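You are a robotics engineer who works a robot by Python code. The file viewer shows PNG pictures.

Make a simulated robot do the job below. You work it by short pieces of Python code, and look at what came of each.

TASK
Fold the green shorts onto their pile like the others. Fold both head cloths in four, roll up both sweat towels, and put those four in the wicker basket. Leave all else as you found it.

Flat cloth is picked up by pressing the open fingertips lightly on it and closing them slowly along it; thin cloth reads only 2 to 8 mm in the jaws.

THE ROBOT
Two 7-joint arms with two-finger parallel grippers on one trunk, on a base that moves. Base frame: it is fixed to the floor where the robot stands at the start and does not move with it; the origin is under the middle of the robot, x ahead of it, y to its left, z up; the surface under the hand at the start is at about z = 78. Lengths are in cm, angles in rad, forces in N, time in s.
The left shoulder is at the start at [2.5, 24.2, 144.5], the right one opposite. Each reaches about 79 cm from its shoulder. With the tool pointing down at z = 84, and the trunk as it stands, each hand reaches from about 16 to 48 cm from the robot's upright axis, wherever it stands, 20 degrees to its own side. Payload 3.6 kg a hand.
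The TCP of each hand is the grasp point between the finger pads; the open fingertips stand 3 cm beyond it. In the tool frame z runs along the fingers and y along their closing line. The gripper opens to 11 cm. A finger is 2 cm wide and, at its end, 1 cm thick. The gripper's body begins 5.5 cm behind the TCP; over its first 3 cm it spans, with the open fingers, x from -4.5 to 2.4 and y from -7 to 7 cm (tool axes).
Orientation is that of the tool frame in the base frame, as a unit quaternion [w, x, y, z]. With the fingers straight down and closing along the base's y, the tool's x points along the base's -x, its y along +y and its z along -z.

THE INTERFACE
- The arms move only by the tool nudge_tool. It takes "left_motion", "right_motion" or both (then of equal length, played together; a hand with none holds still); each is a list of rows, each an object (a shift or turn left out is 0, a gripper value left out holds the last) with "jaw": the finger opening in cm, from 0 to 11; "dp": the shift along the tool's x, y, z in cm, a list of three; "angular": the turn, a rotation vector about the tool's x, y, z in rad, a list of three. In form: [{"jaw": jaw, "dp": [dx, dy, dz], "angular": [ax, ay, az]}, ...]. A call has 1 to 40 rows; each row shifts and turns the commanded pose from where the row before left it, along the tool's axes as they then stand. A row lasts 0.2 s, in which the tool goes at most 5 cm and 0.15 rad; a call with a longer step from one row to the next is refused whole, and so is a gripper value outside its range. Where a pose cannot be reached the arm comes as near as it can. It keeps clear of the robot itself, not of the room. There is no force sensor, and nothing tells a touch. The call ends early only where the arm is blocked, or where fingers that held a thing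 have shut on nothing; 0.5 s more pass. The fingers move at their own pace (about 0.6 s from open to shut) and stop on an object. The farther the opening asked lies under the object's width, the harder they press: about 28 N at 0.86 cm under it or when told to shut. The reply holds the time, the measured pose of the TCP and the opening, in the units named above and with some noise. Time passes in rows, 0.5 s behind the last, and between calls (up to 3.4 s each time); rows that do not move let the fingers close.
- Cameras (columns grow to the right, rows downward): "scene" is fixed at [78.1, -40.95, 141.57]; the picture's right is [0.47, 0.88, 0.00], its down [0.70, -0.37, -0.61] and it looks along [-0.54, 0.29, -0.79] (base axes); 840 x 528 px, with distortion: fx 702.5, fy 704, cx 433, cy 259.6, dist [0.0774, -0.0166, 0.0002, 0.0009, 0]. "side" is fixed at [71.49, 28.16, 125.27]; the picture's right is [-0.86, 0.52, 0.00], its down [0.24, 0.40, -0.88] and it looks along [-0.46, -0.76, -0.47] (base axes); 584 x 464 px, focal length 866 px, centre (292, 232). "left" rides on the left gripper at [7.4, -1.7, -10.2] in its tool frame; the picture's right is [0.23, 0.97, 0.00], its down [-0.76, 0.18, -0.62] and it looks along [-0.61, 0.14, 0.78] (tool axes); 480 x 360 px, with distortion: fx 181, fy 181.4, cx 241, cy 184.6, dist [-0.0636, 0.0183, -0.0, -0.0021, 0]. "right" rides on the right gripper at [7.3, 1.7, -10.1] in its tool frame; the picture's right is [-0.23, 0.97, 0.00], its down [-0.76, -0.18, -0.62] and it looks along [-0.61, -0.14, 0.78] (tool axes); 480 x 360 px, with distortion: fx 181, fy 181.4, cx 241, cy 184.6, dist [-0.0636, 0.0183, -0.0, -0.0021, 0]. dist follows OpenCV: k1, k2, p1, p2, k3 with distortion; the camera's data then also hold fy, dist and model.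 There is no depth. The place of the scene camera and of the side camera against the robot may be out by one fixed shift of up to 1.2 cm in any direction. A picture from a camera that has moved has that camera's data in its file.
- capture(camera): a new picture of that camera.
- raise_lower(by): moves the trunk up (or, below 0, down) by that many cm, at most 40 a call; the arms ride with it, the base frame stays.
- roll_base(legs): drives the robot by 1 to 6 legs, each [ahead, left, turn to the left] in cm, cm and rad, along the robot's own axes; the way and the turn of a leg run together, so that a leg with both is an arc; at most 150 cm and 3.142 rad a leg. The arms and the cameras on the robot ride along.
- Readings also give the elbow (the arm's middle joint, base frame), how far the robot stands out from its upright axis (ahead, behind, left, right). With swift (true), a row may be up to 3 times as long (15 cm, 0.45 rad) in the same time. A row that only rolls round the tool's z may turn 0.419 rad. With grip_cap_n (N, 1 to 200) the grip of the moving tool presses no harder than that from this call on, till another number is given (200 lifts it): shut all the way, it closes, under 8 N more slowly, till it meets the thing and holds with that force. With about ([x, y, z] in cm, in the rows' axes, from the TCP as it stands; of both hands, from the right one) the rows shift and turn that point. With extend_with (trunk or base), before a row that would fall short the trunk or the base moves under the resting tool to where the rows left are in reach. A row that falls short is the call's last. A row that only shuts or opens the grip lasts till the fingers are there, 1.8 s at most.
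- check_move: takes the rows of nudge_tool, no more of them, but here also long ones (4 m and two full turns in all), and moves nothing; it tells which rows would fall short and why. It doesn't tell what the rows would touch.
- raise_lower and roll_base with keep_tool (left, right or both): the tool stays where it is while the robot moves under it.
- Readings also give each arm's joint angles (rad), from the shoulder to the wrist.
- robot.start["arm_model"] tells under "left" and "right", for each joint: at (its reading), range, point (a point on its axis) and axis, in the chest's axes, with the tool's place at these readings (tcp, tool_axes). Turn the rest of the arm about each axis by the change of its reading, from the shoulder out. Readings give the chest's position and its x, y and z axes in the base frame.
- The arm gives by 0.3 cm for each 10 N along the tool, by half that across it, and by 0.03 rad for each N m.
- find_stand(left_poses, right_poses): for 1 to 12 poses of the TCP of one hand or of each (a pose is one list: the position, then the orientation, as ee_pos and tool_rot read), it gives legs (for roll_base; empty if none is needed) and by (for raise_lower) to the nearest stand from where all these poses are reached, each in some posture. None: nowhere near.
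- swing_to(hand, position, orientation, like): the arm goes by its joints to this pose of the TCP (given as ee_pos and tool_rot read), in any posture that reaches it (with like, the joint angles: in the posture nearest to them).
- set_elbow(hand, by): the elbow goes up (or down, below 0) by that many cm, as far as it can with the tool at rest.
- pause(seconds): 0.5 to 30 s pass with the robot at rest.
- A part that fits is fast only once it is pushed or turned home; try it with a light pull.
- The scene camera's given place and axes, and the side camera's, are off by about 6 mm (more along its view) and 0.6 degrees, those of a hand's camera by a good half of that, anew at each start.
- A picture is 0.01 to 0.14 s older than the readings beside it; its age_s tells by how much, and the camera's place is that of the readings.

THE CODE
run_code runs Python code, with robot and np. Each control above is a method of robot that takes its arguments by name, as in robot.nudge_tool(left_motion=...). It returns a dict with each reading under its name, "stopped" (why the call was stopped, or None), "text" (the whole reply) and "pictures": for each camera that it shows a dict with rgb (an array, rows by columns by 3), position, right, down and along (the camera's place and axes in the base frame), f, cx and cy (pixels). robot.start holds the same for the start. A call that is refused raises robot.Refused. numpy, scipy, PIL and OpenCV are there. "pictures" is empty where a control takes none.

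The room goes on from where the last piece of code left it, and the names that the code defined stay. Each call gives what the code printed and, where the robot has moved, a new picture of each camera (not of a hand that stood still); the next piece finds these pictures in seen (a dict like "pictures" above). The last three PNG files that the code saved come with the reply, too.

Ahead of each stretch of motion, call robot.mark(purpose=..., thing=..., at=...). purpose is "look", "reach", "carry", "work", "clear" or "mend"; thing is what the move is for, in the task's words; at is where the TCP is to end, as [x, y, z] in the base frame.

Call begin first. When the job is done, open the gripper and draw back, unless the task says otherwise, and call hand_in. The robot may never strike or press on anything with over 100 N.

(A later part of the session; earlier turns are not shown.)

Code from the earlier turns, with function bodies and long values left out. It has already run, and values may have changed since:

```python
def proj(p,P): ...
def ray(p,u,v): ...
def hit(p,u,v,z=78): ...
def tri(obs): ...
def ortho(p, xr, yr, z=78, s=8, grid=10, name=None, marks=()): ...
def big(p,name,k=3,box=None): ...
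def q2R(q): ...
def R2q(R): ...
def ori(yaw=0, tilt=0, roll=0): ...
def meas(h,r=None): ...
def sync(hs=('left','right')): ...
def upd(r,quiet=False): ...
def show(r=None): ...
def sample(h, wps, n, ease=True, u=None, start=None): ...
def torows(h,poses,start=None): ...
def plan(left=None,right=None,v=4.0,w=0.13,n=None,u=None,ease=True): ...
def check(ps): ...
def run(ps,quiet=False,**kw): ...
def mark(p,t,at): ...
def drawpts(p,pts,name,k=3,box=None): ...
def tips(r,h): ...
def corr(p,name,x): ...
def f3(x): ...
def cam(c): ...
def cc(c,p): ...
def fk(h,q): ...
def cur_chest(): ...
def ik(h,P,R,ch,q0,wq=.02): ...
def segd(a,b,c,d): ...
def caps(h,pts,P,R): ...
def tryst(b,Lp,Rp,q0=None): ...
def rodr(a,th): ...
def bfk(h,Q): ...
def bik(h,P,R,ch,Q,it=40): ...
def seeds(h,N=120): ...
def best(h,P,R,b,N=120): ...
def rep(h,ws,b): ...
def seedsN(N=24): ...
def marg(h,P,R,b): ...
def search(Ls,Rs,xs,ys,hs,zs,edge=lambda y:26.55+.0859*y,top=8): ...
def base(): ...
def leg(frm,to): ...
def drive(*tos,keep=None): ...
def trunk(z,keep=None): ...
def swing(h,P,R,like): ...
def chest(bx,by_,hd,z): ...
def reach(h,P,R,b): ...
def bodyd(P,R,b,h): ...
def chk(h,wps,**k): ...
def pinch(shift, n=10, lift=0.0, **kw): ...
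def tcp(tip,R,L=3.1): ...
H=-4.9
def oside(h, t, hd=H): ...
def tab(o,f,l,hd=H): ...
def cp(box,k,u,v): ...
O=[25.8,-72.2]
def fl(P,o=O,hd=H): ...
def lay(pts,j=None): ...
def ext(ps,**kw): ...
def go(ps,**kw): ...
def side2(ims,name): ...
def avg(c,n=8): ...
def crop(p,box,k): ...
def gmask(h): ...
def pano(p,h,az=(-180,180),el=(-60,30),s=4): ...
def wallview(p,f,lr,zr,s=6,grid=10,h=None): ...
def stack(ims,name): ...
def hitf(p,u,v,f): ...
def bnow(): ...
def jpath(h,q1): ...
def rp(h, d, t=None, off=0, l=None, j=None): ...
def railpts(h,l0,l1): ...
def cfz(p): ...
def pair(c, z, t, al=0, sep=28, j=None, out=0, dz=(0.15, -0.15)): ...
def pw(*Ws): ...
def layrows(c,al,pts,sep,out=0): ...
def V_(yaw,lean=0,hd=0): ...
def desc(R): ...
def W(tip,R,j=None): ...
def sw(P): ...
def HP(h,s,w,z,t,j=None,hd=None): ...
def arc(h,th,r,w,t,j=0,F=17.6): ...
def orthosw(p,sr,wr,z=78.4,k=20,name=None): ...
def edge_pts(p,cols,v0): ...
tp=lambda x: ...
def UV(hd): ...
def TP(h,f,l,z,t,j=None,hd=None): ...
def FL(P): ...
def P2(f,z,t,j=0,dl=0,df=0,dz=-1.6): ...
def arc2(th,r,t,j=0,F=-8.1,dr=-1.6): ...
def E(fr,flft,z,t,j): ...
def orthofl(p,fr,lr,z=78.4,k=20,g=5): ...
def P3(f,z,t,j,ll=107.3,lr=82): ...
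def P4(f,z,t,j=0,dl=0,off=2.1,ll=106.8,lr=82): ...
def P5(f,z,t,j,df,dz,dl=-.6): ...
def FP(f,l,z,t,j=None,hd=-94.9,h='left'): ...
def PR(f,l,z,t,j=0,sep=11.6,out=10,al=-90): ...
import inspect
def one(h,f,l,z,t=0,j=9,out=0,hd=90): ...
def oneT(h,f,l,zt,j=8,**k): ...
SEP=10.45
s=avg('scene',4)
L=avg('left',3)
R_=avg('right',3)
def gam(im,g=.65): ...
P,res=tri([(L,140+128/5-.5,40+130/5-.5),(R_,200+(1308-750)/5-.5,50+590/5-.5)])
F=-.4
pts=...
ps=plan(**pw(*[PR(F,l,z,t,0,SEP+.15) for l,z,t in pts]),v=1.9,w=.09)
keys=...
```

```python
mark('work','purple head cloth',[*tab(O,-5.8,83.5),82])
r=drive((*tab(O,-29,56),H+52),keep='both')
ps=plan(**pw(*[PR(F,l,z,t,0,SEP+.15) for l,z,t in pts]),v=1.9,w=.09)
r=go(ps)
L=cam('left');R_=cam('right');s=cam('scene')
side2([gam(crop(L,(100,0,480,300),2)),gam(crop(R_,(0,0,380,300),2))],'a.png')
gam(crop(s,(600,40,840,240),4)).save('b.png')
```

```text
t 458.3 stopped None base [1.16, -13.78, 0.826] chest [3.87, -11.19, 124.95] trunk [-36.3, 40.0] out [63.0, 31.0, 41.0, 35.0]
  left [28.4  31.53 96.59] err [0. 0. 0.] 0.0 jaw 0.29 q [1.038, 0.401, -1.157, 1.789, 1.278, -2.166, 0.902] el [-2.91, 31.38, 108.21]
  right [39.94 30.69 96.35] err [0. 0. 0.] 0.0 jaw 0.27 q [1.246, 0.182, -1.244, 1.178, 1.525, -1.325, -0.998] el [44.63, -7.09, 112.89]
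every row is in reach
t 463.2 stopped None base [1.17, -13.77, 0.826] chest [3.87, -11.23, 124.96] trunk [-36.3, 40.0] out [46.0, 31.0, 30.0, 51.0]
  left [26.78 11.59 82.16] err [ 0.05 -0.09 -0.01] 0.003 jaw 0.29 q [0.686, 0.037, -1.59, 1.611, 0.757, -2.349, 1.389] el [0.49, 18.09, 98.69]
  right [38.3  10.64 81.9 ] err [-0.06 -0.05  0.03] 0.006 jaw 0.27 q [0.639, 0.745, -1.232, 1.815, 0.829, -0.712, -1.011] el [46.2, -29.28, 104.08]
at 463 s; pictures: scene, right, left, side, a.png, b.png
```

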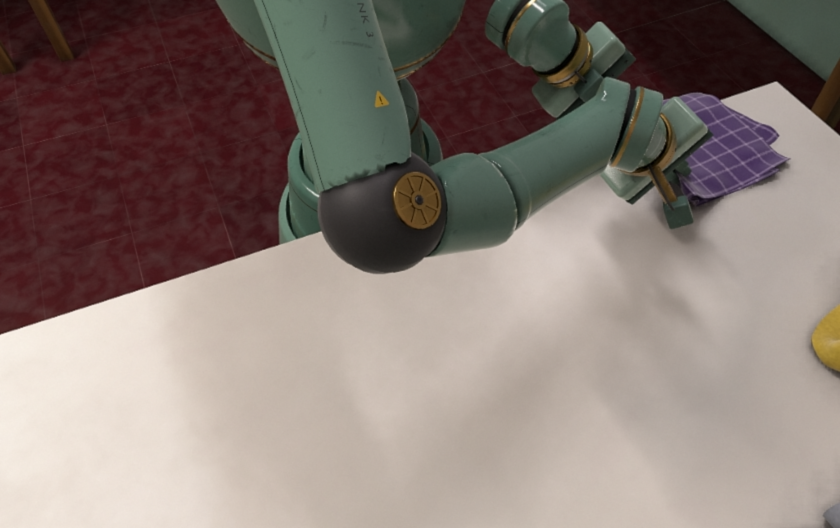

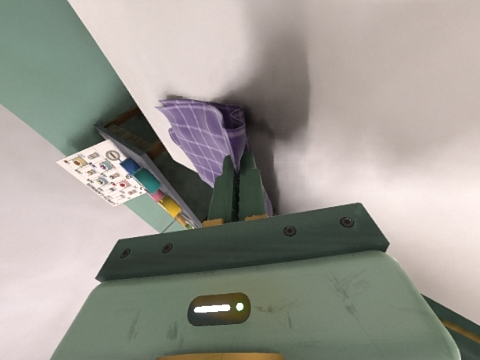

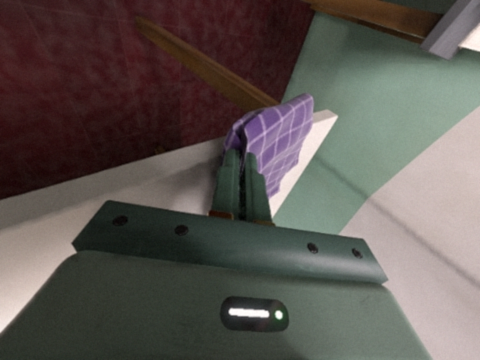

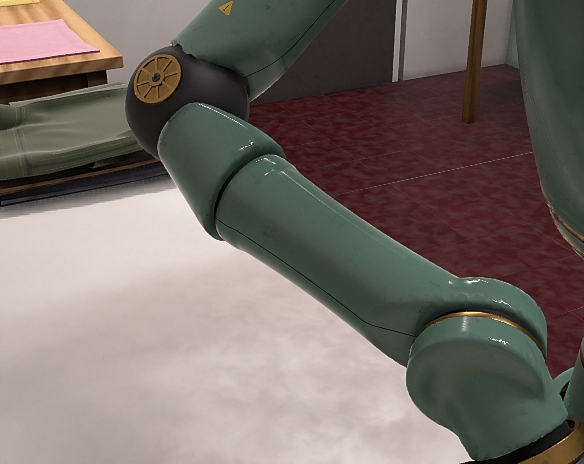

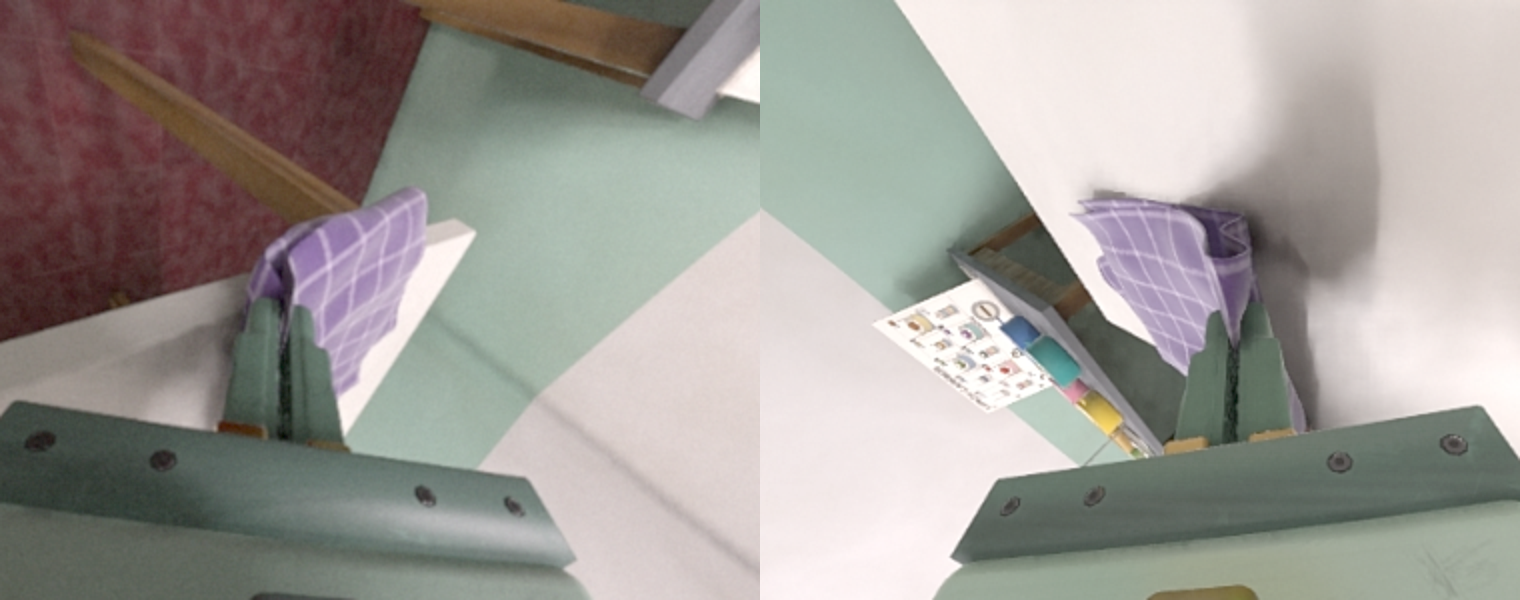

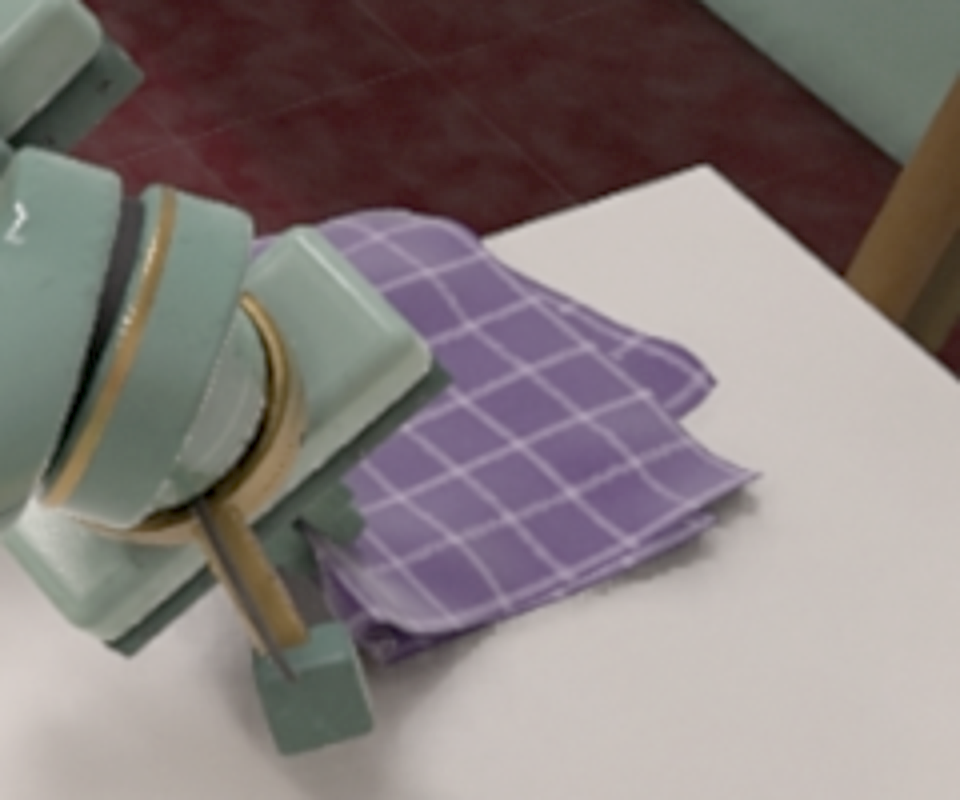

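```python
mark('clear','purple head cloth',[*tab(O,-5.8,79),89])
rel=[(0,79.85,42,1.5),(-.4,80.15,42,2.6),(-1.8,80.9,39,3.0),(-3.4,82.2,35,3.2),(-5.2,85.5,30,3.4)]
ps=plan(**pw(*[PR(F,85.7+s_,z,t,j,SEP+.15) for s_,z,t,j in rel]),n=12,u=[0,.16,.32,.53,.74,1])
r=go(ps)
L=cam('left');R_=cam('right');s=cam('scene')
side2([gam(crop(L,(100,0,480,300),2)),gam(crop(R_,(0,0,380,300),2))],'a.png')
gam(crop(s,(600,40,840,240),4)).save('b.png')
```

```text
every row is in reach
t 471.3 stopped None base [1.17, -13.77, 0.826] chest [3.87, -11.23, 124.93] trunk [-36.3, 40.0] out [44.0, 31.0, 30.0, 54.0]
  left [26.35  7.02 88.36] err [0.02 0.   0.07] 0.004 jaw 3.33 q [0.522, -0.033, -1.333, 1.834, 0.965, -2.672, 1.407] el [-0.6, 13.9, 96.69]
  right [37.96  5.93 88.01] err [-0.   -0.09  0.02] 0.002 jaw 3.38 q [0.778, 0.89, -1.251, 2.093, 1.122, -1.105, -0.812] el [49.18, -30.98, 108.38]
at 471 s; pictures: scene, right, left, side, a.png, b.png
```

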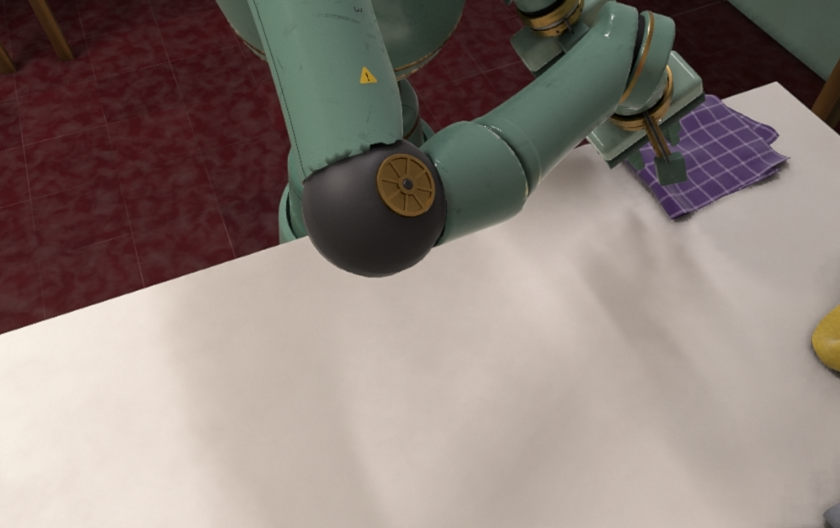

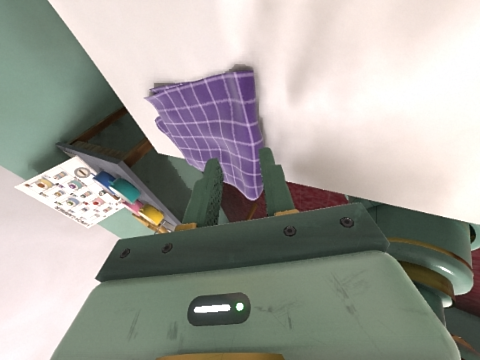

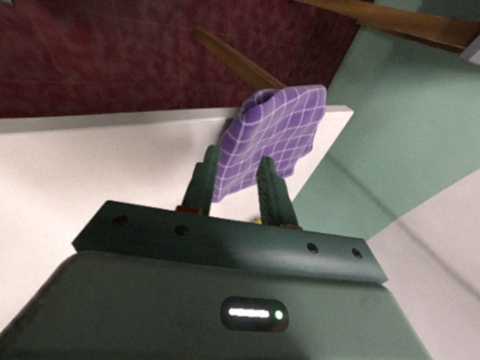

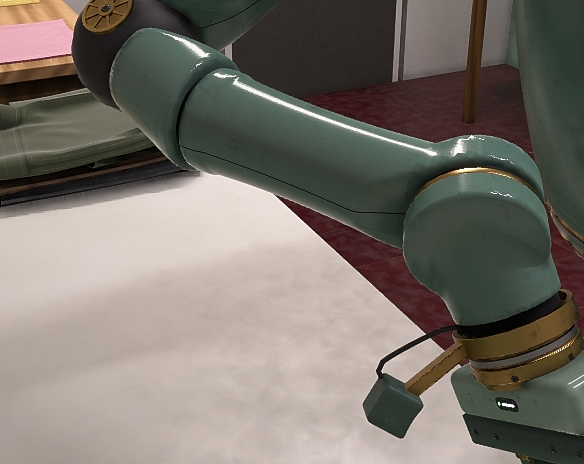

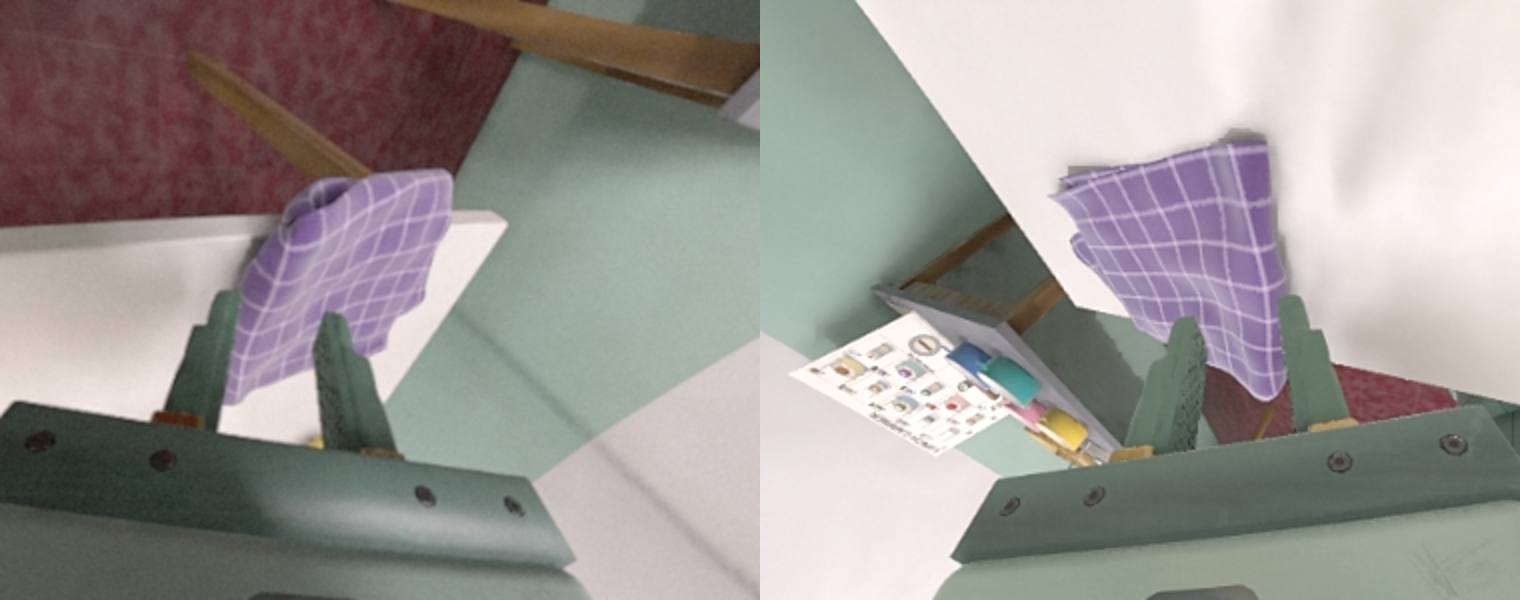

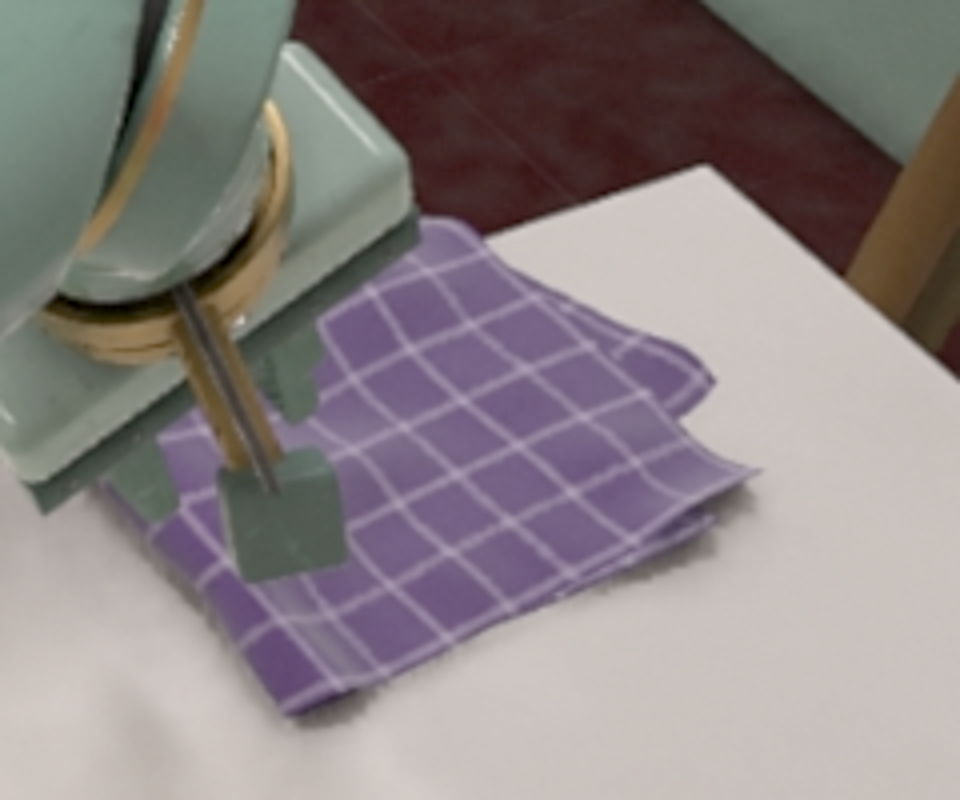

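```python
TT=58; LG={'left':76.3,'right':50.3}
mark('reach','red head cloth',rp('right',-4)[0])
trunk(141); drive((*tab(O,-19.5,63.3),H))
print(FL(tp(meas('left'))),FL(tp(meas('right'))))
mid={'left':TP('left',24,73,115,45,4.5),'right':TP('right',26,51,115,45,4.5)}
mid2={'left':TP('left',37,76,126.5,54,4.5),'right':TP('right',37,50.5,126.2,54,4.5)}
ps=plan(left=[mid['left'],mid2['left'],rp('left',-5,j=4.5)],right=[mid['right'],mid2['right'],rp('right',-5,j=4.5)],v=4.2,w=.14); print(len(ps['left'])); check(ps)
```

```text
t 473.9 stopped None base [1.17, -13.77, 0.826] chest [2.04, -13.24, 140.98] trunk [-52.4, 24.0] out [43.0, 31.0, 30.0, 53.0]
  left [ 26.41   7.   104.33] err [0. 0. 0.] 0.0 jaw 3.33 q [0.564, -0.016, -1.36, 1.773, 1.004, -2.557, 1.377] el [-0.72, 14.5, 114.6]
  right [ 37.93   5.9  104.01] err [0. 0. 0.] 0.0 jaw 3.38 q [0.794, 0.86, -1.309, 1.997, 1.18, -1.056, -0.867] el [48.09, -31.2, 125.39]
t 476.7 stopped None base [11.7, -7.24, -0.087] chest [12.77, -7.58, 140.98] trunk [-52.3, 24.0] out [43.0, 31.0, 30.0, 53.0]
  left [ 43.73 -14.35 104.4 ] err [0. 0. 0.] 0.0 jaw 3.33 q [0.562, -0.016, -1.36, 1.773, 1.004, -2.56, 1.377] el [33.0, 11.6, 114.6]
  right [ 50.   -24.11 104.09] err [0. 0. 0.] 0.0 jaw 3.38 q [0.794, 0.86, -1.309, 1.995, 1.18, -1.056, -0.867] el [26.99, -54.89, 125.39]
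[ 14.5  59.7 101.8] [ 20.9  51.4 101.4]
17
every row is in reach
at 477 s; pictures: scene, right, left, side
```

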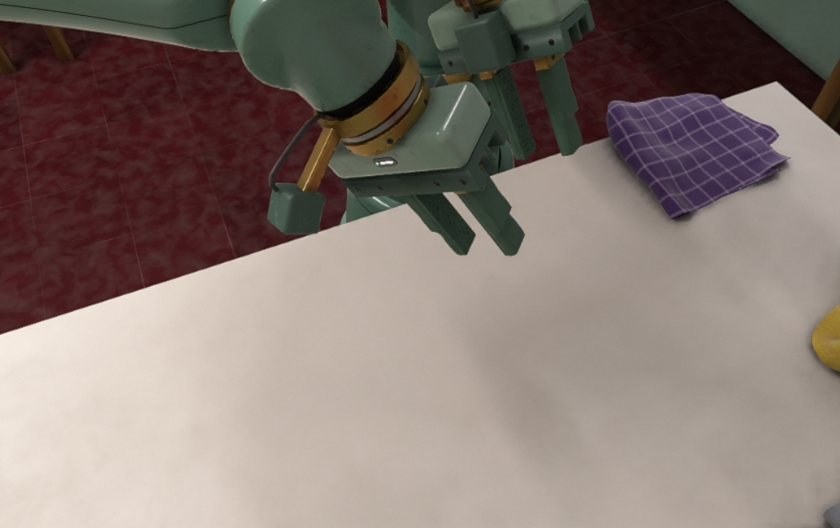

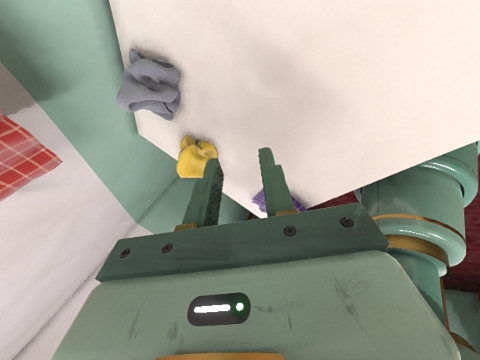

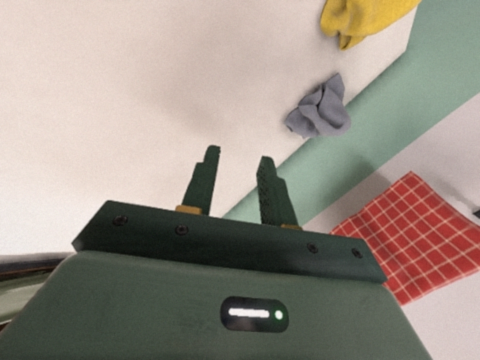

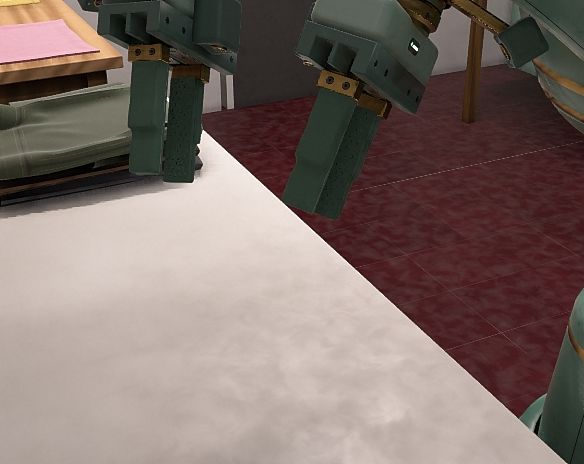

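```python
LA=avg('left',4); RA=avg('right',4)
ps=plan(left=[mid['left'],TP('left',35,76,125.5,54,4.5)],right=[mid['right'],TP('right',35,50.5,125.2,54,4.5)],v=4.2,w=.14); r=go(ps)
LB=avg('left',4); RB=avg('right',4)
big(LB,'a.png',2.6); big(RB,'b.png',2.6)
```

```text
every row is in reach
t 479.6 stopped None base [11.69, -7.24, -0.085] chest [12.79, -7.55, 141.06] trunk [-52.3, 24.0] out [56.0, 31.0, 47.0, 45.0]
  left [ 64.65   0.93 127.41] err [-0.01  0.18 -0.06] 0.005 jaw 4.33 q [1.161, 0.595, -1.159, 2.077, 1.042, -1.939, 0.274] el [43.3, 29.51, 130.69]
  right [ 62.53 -24.59 126.89] err [0.04 0.07 0.02] 0.003 jaw 4.38 q [1.025, 0.534, -1.016, 2.072, 0.99, -2.004, 0.185] el [36.0, -47.6, 127.2]
at 480 s; pictures: scene, right, left, side, a.png, b.png
```

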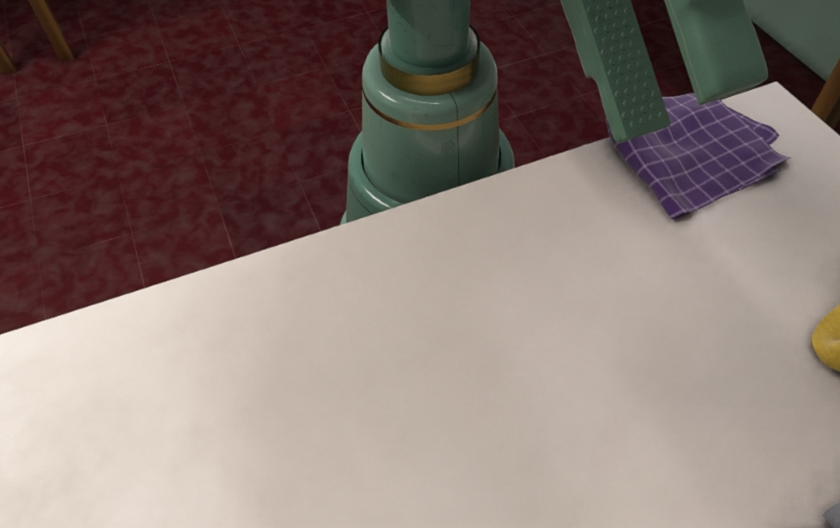

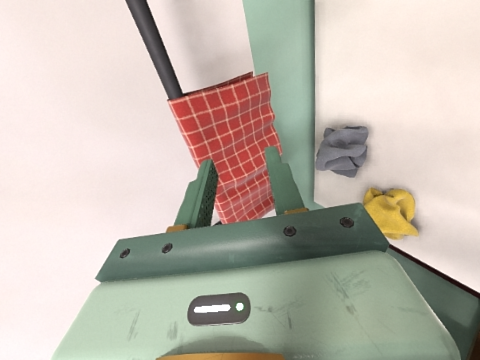

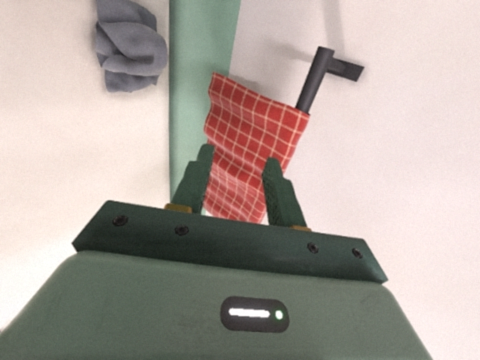

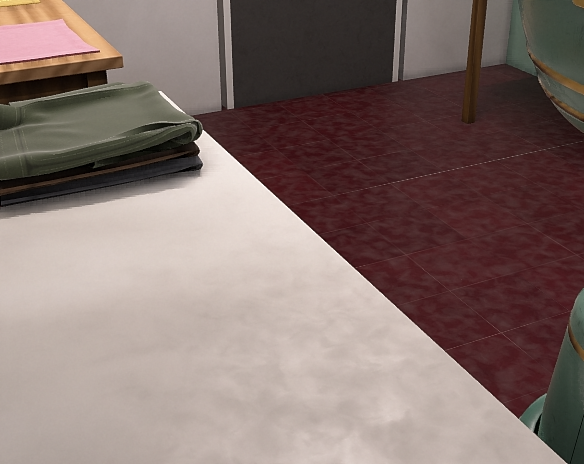

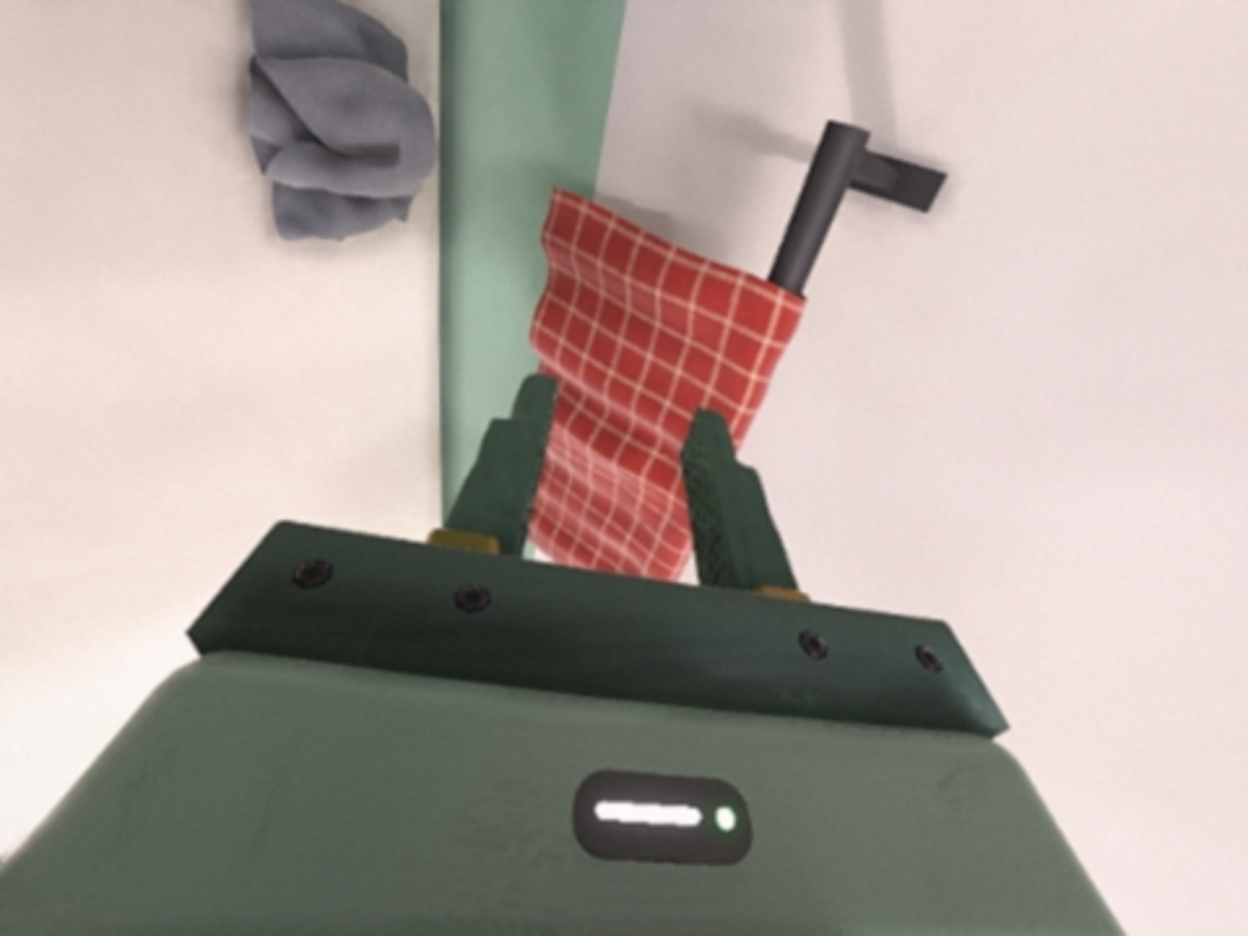

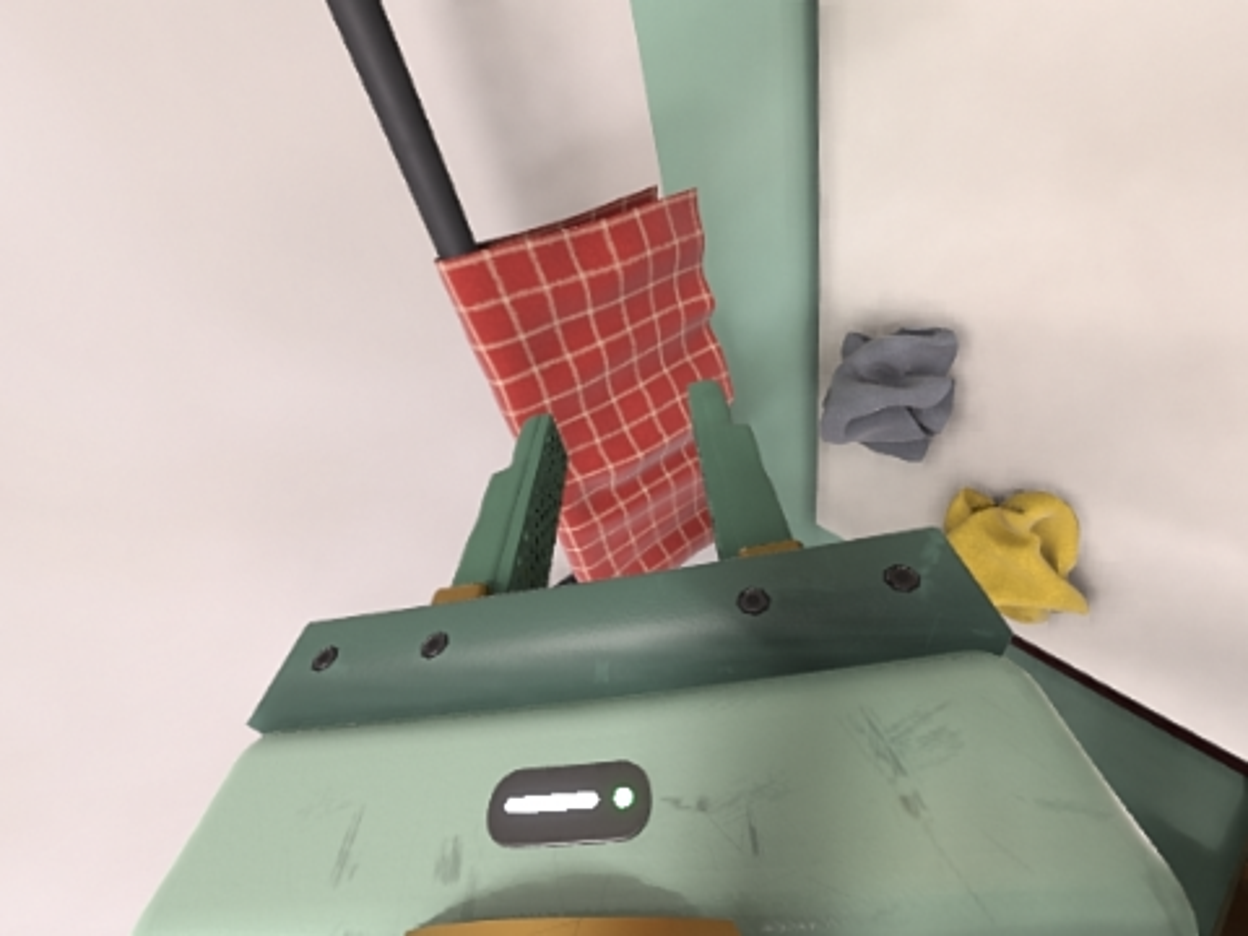

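```python
LB=avg('left',8); RB=avg('right',8)
bl=(195,55,325,185); br=(155,55,295,195)
crop(LB,bl,8).save('a.png'); crop(RB,br,8).save('b.png')
side2([wallview(LB,*a) for a in []] or [crop(LA,(320,160,480,320),5)],'c.png')
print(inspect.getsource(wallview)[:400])
```

```text
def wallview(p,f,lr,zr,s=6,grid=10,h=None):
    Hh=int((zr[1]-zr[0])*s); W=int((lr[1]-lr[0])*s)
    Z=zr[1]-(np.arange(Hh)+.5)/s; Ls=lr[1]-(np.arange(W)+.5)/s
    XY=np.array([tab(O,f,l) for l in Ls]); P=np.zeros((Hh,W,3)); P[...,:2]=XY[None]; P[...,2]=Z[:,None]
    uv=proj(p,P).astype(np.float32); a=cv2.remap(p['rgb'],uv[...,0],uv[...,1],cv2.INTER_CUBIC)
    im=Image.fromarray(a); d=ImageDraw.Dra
at 480 s; pictures: a.png, b.png, c.png
```

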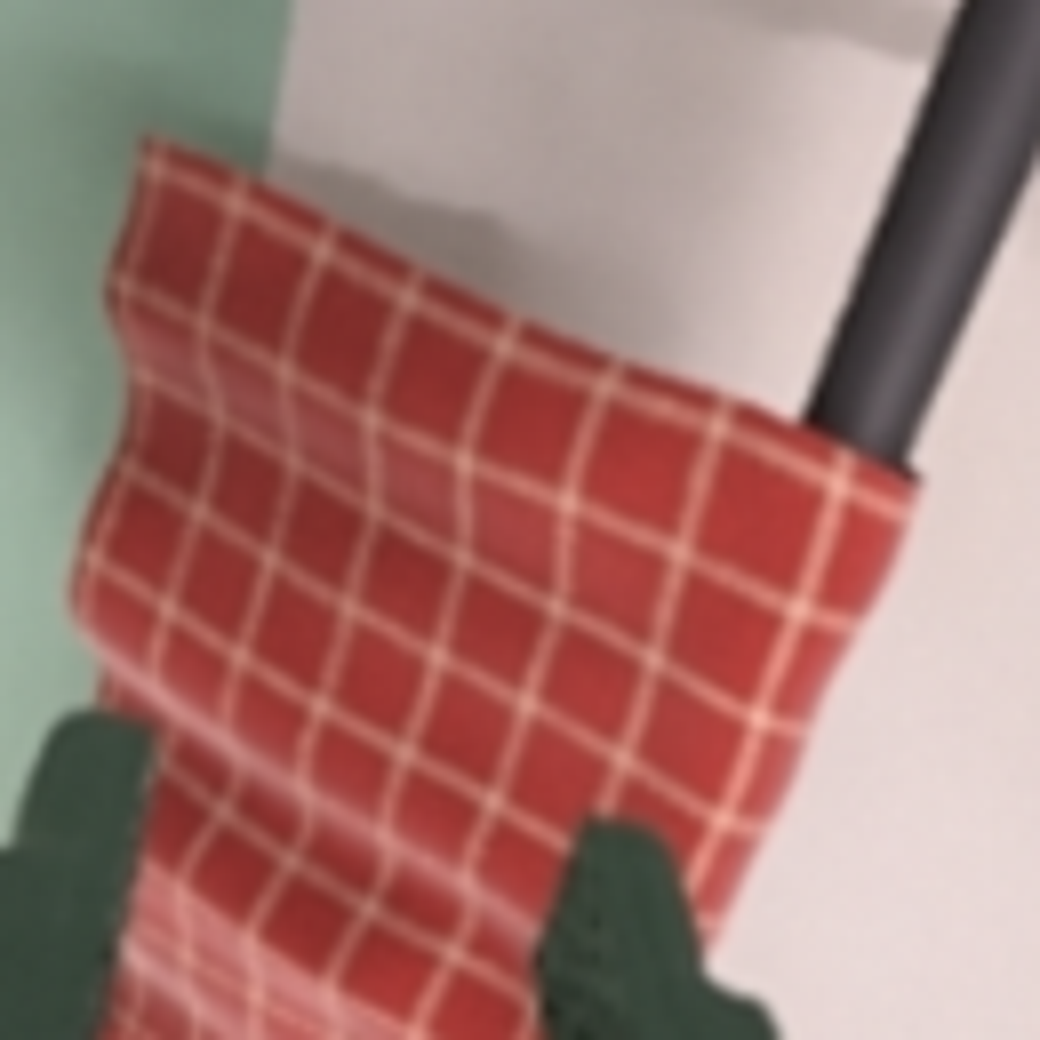

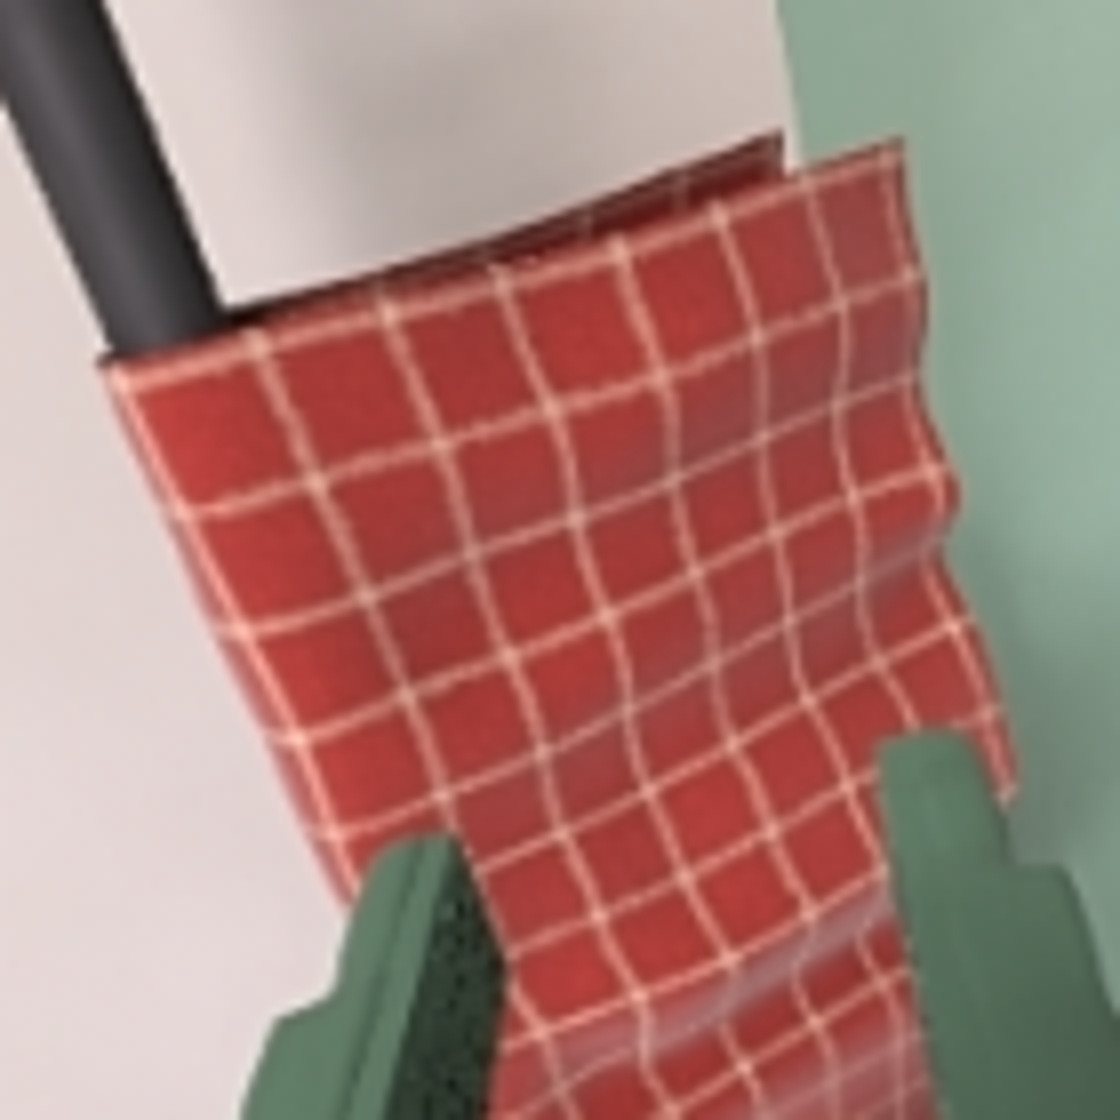

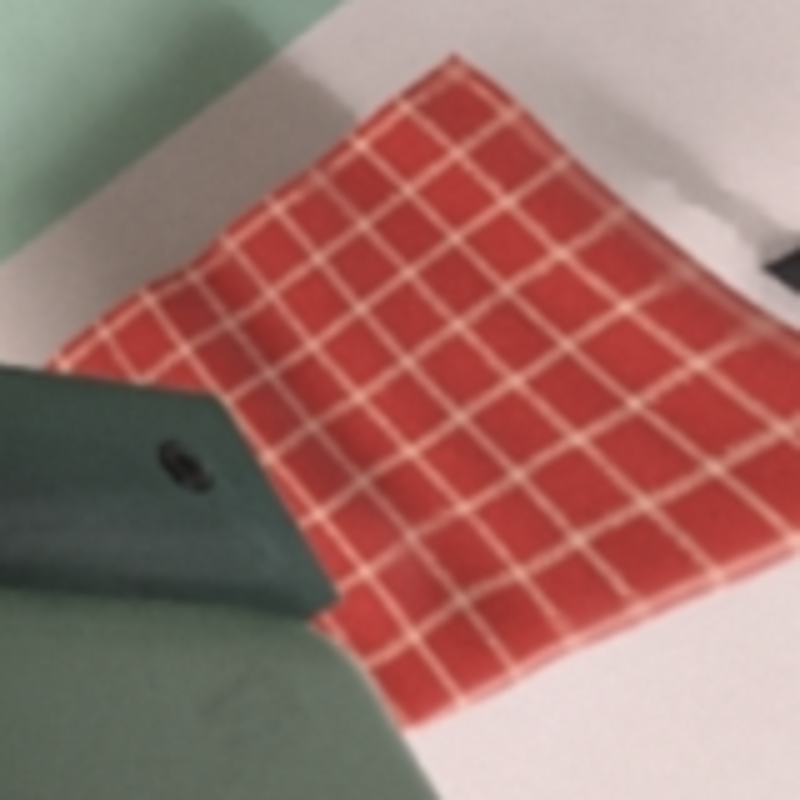

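```python
side2([wallview(LB,50,(42,90),(100,128),16,5),wallview(RB,50,(42,90),(100,128),16,5)],'a.png')
wallview(LA,50,(42,90),(100,128),20,5).save('b.png')
ba=(320,160,480,320)
def T(n,*o): X,e=tri(list(o)); print(n,FL(X),np.round(e,2)); return X
a0=T('FL line0/col0',(LB,*cp(bl,8,153,165)),(LA,*cp(ba,5,457,72)))
for i,(uv1,uv2) in enumerate([((203,325),(457,153)),((287,375),(507,203)),((372,420),(563,257)),((463,463),(627,307)),((568,503),(700,365)),((680,553),(785,430))]):
    T('row%d col1'%(i+1),(LB,*cp(bl,8,*uv1)),(LA,*cp(ba,5,*uv2)))
for f in (49.5,50,51,52,53): print(f,'FR',hitf(RB,*cp(br,8,903,138),f),'BR',hitf(RB,*cp(br,8,780,130),f))
```

```text
FL line0/col0 [ 50.6  78.7 107.5] [0.16 0.16]
row1 col1 [ 50.   76.1 110.1] [0.19 0.19]
row2 col1 [ 50.   75.9 112.5] [0.21 0.21]
row3 col1 [ 50.   75.7 115. ] [0.14 0.14]
row4 col1 [ 49.9  75.8 117.3] [0.19 0.19]
row5 col1 [ 50.   75.9 119.8] [0.16 0.16]
row6 col1 [ 50.   75.9 122.4] [0.17 0.17]
49.5 FR [ 49.5   47.05 107.67] BR [ 49.5   46.13 110.87]
50 FR [ 50.    47.13 107.23] BR [ 50.    46.2  110.48]
51 FR [ 51.    47.3  106.33] BR [ 51.    46.33 109.7 ]
52 FR [ 52.    47.47 105.43] BR [ 52.    46.46 108.93]
53 FR [ 53.    47.63 104.53] BR [ 53.    46.59 108.15]
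at 480 s; pictures: a.png, b.png
```

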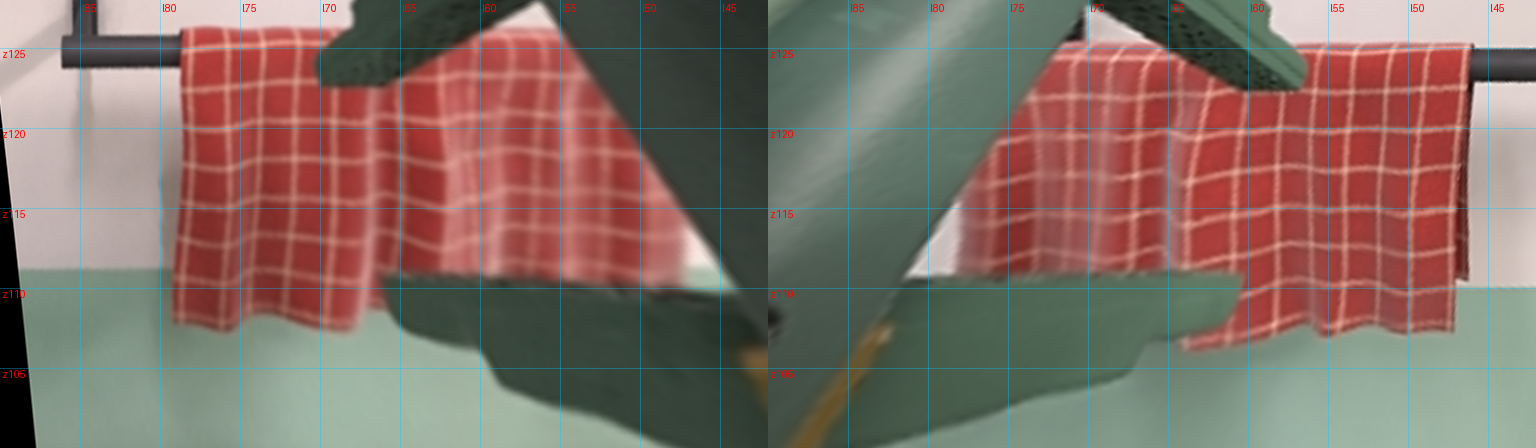

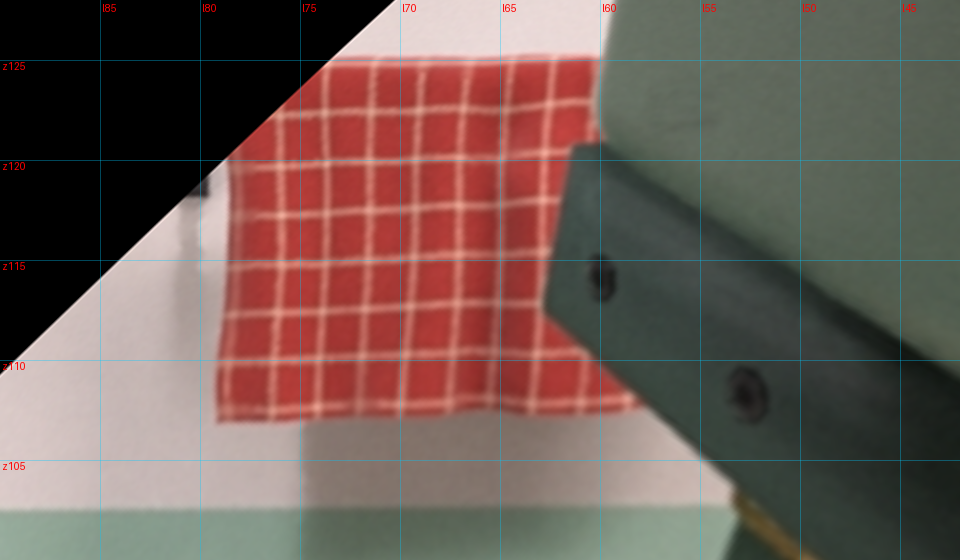

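```python
LG={'left':75.6,'right':49.5}; RAIL={'left':np.array([51.2,124.5]),'right':np.array([50.9,123.8])}
ps=plan(left=[rp('left',-4,60,j=4.5)],right=[rp('right',-4,48,j=4.5)],v=3); r=go(ps)
LC=avg('left',6); RC=avg('right',6)
b0=(150,0,330,225)
side2([crop(LC,b0,4.4),crop(RC,b0,4.4)],'a.png')
```

```text
every row is in reach
t 482.0 stopped None base [11.69, -7.24, -0.085] chest [12.85, -7.58, 140.99] trunk [-52.3, 24.0] out [70.0, 31.0, 43.0, 41.0]
  left [ 77.22  -0.68 127.96] err [ 0.08  0.04 -0.09] 0.004 jaw 4.33 q [1.258, 0.442, -1.196, 1.559, 0.78, -1.463, -0.059] el [45.69, 24.8, 132.3]
  right [ 75.6  -26.67 128.51] err [ 0.11  0.11 -0.04] 0.002 jaw 4.38 q [1.23, 0.367, -0.981, 1.433, 1.011, -1.642, -0.251] el [40.51, -43.1, 131.91]
at 482 s; pictures: scene, right, left, side, a.png
```

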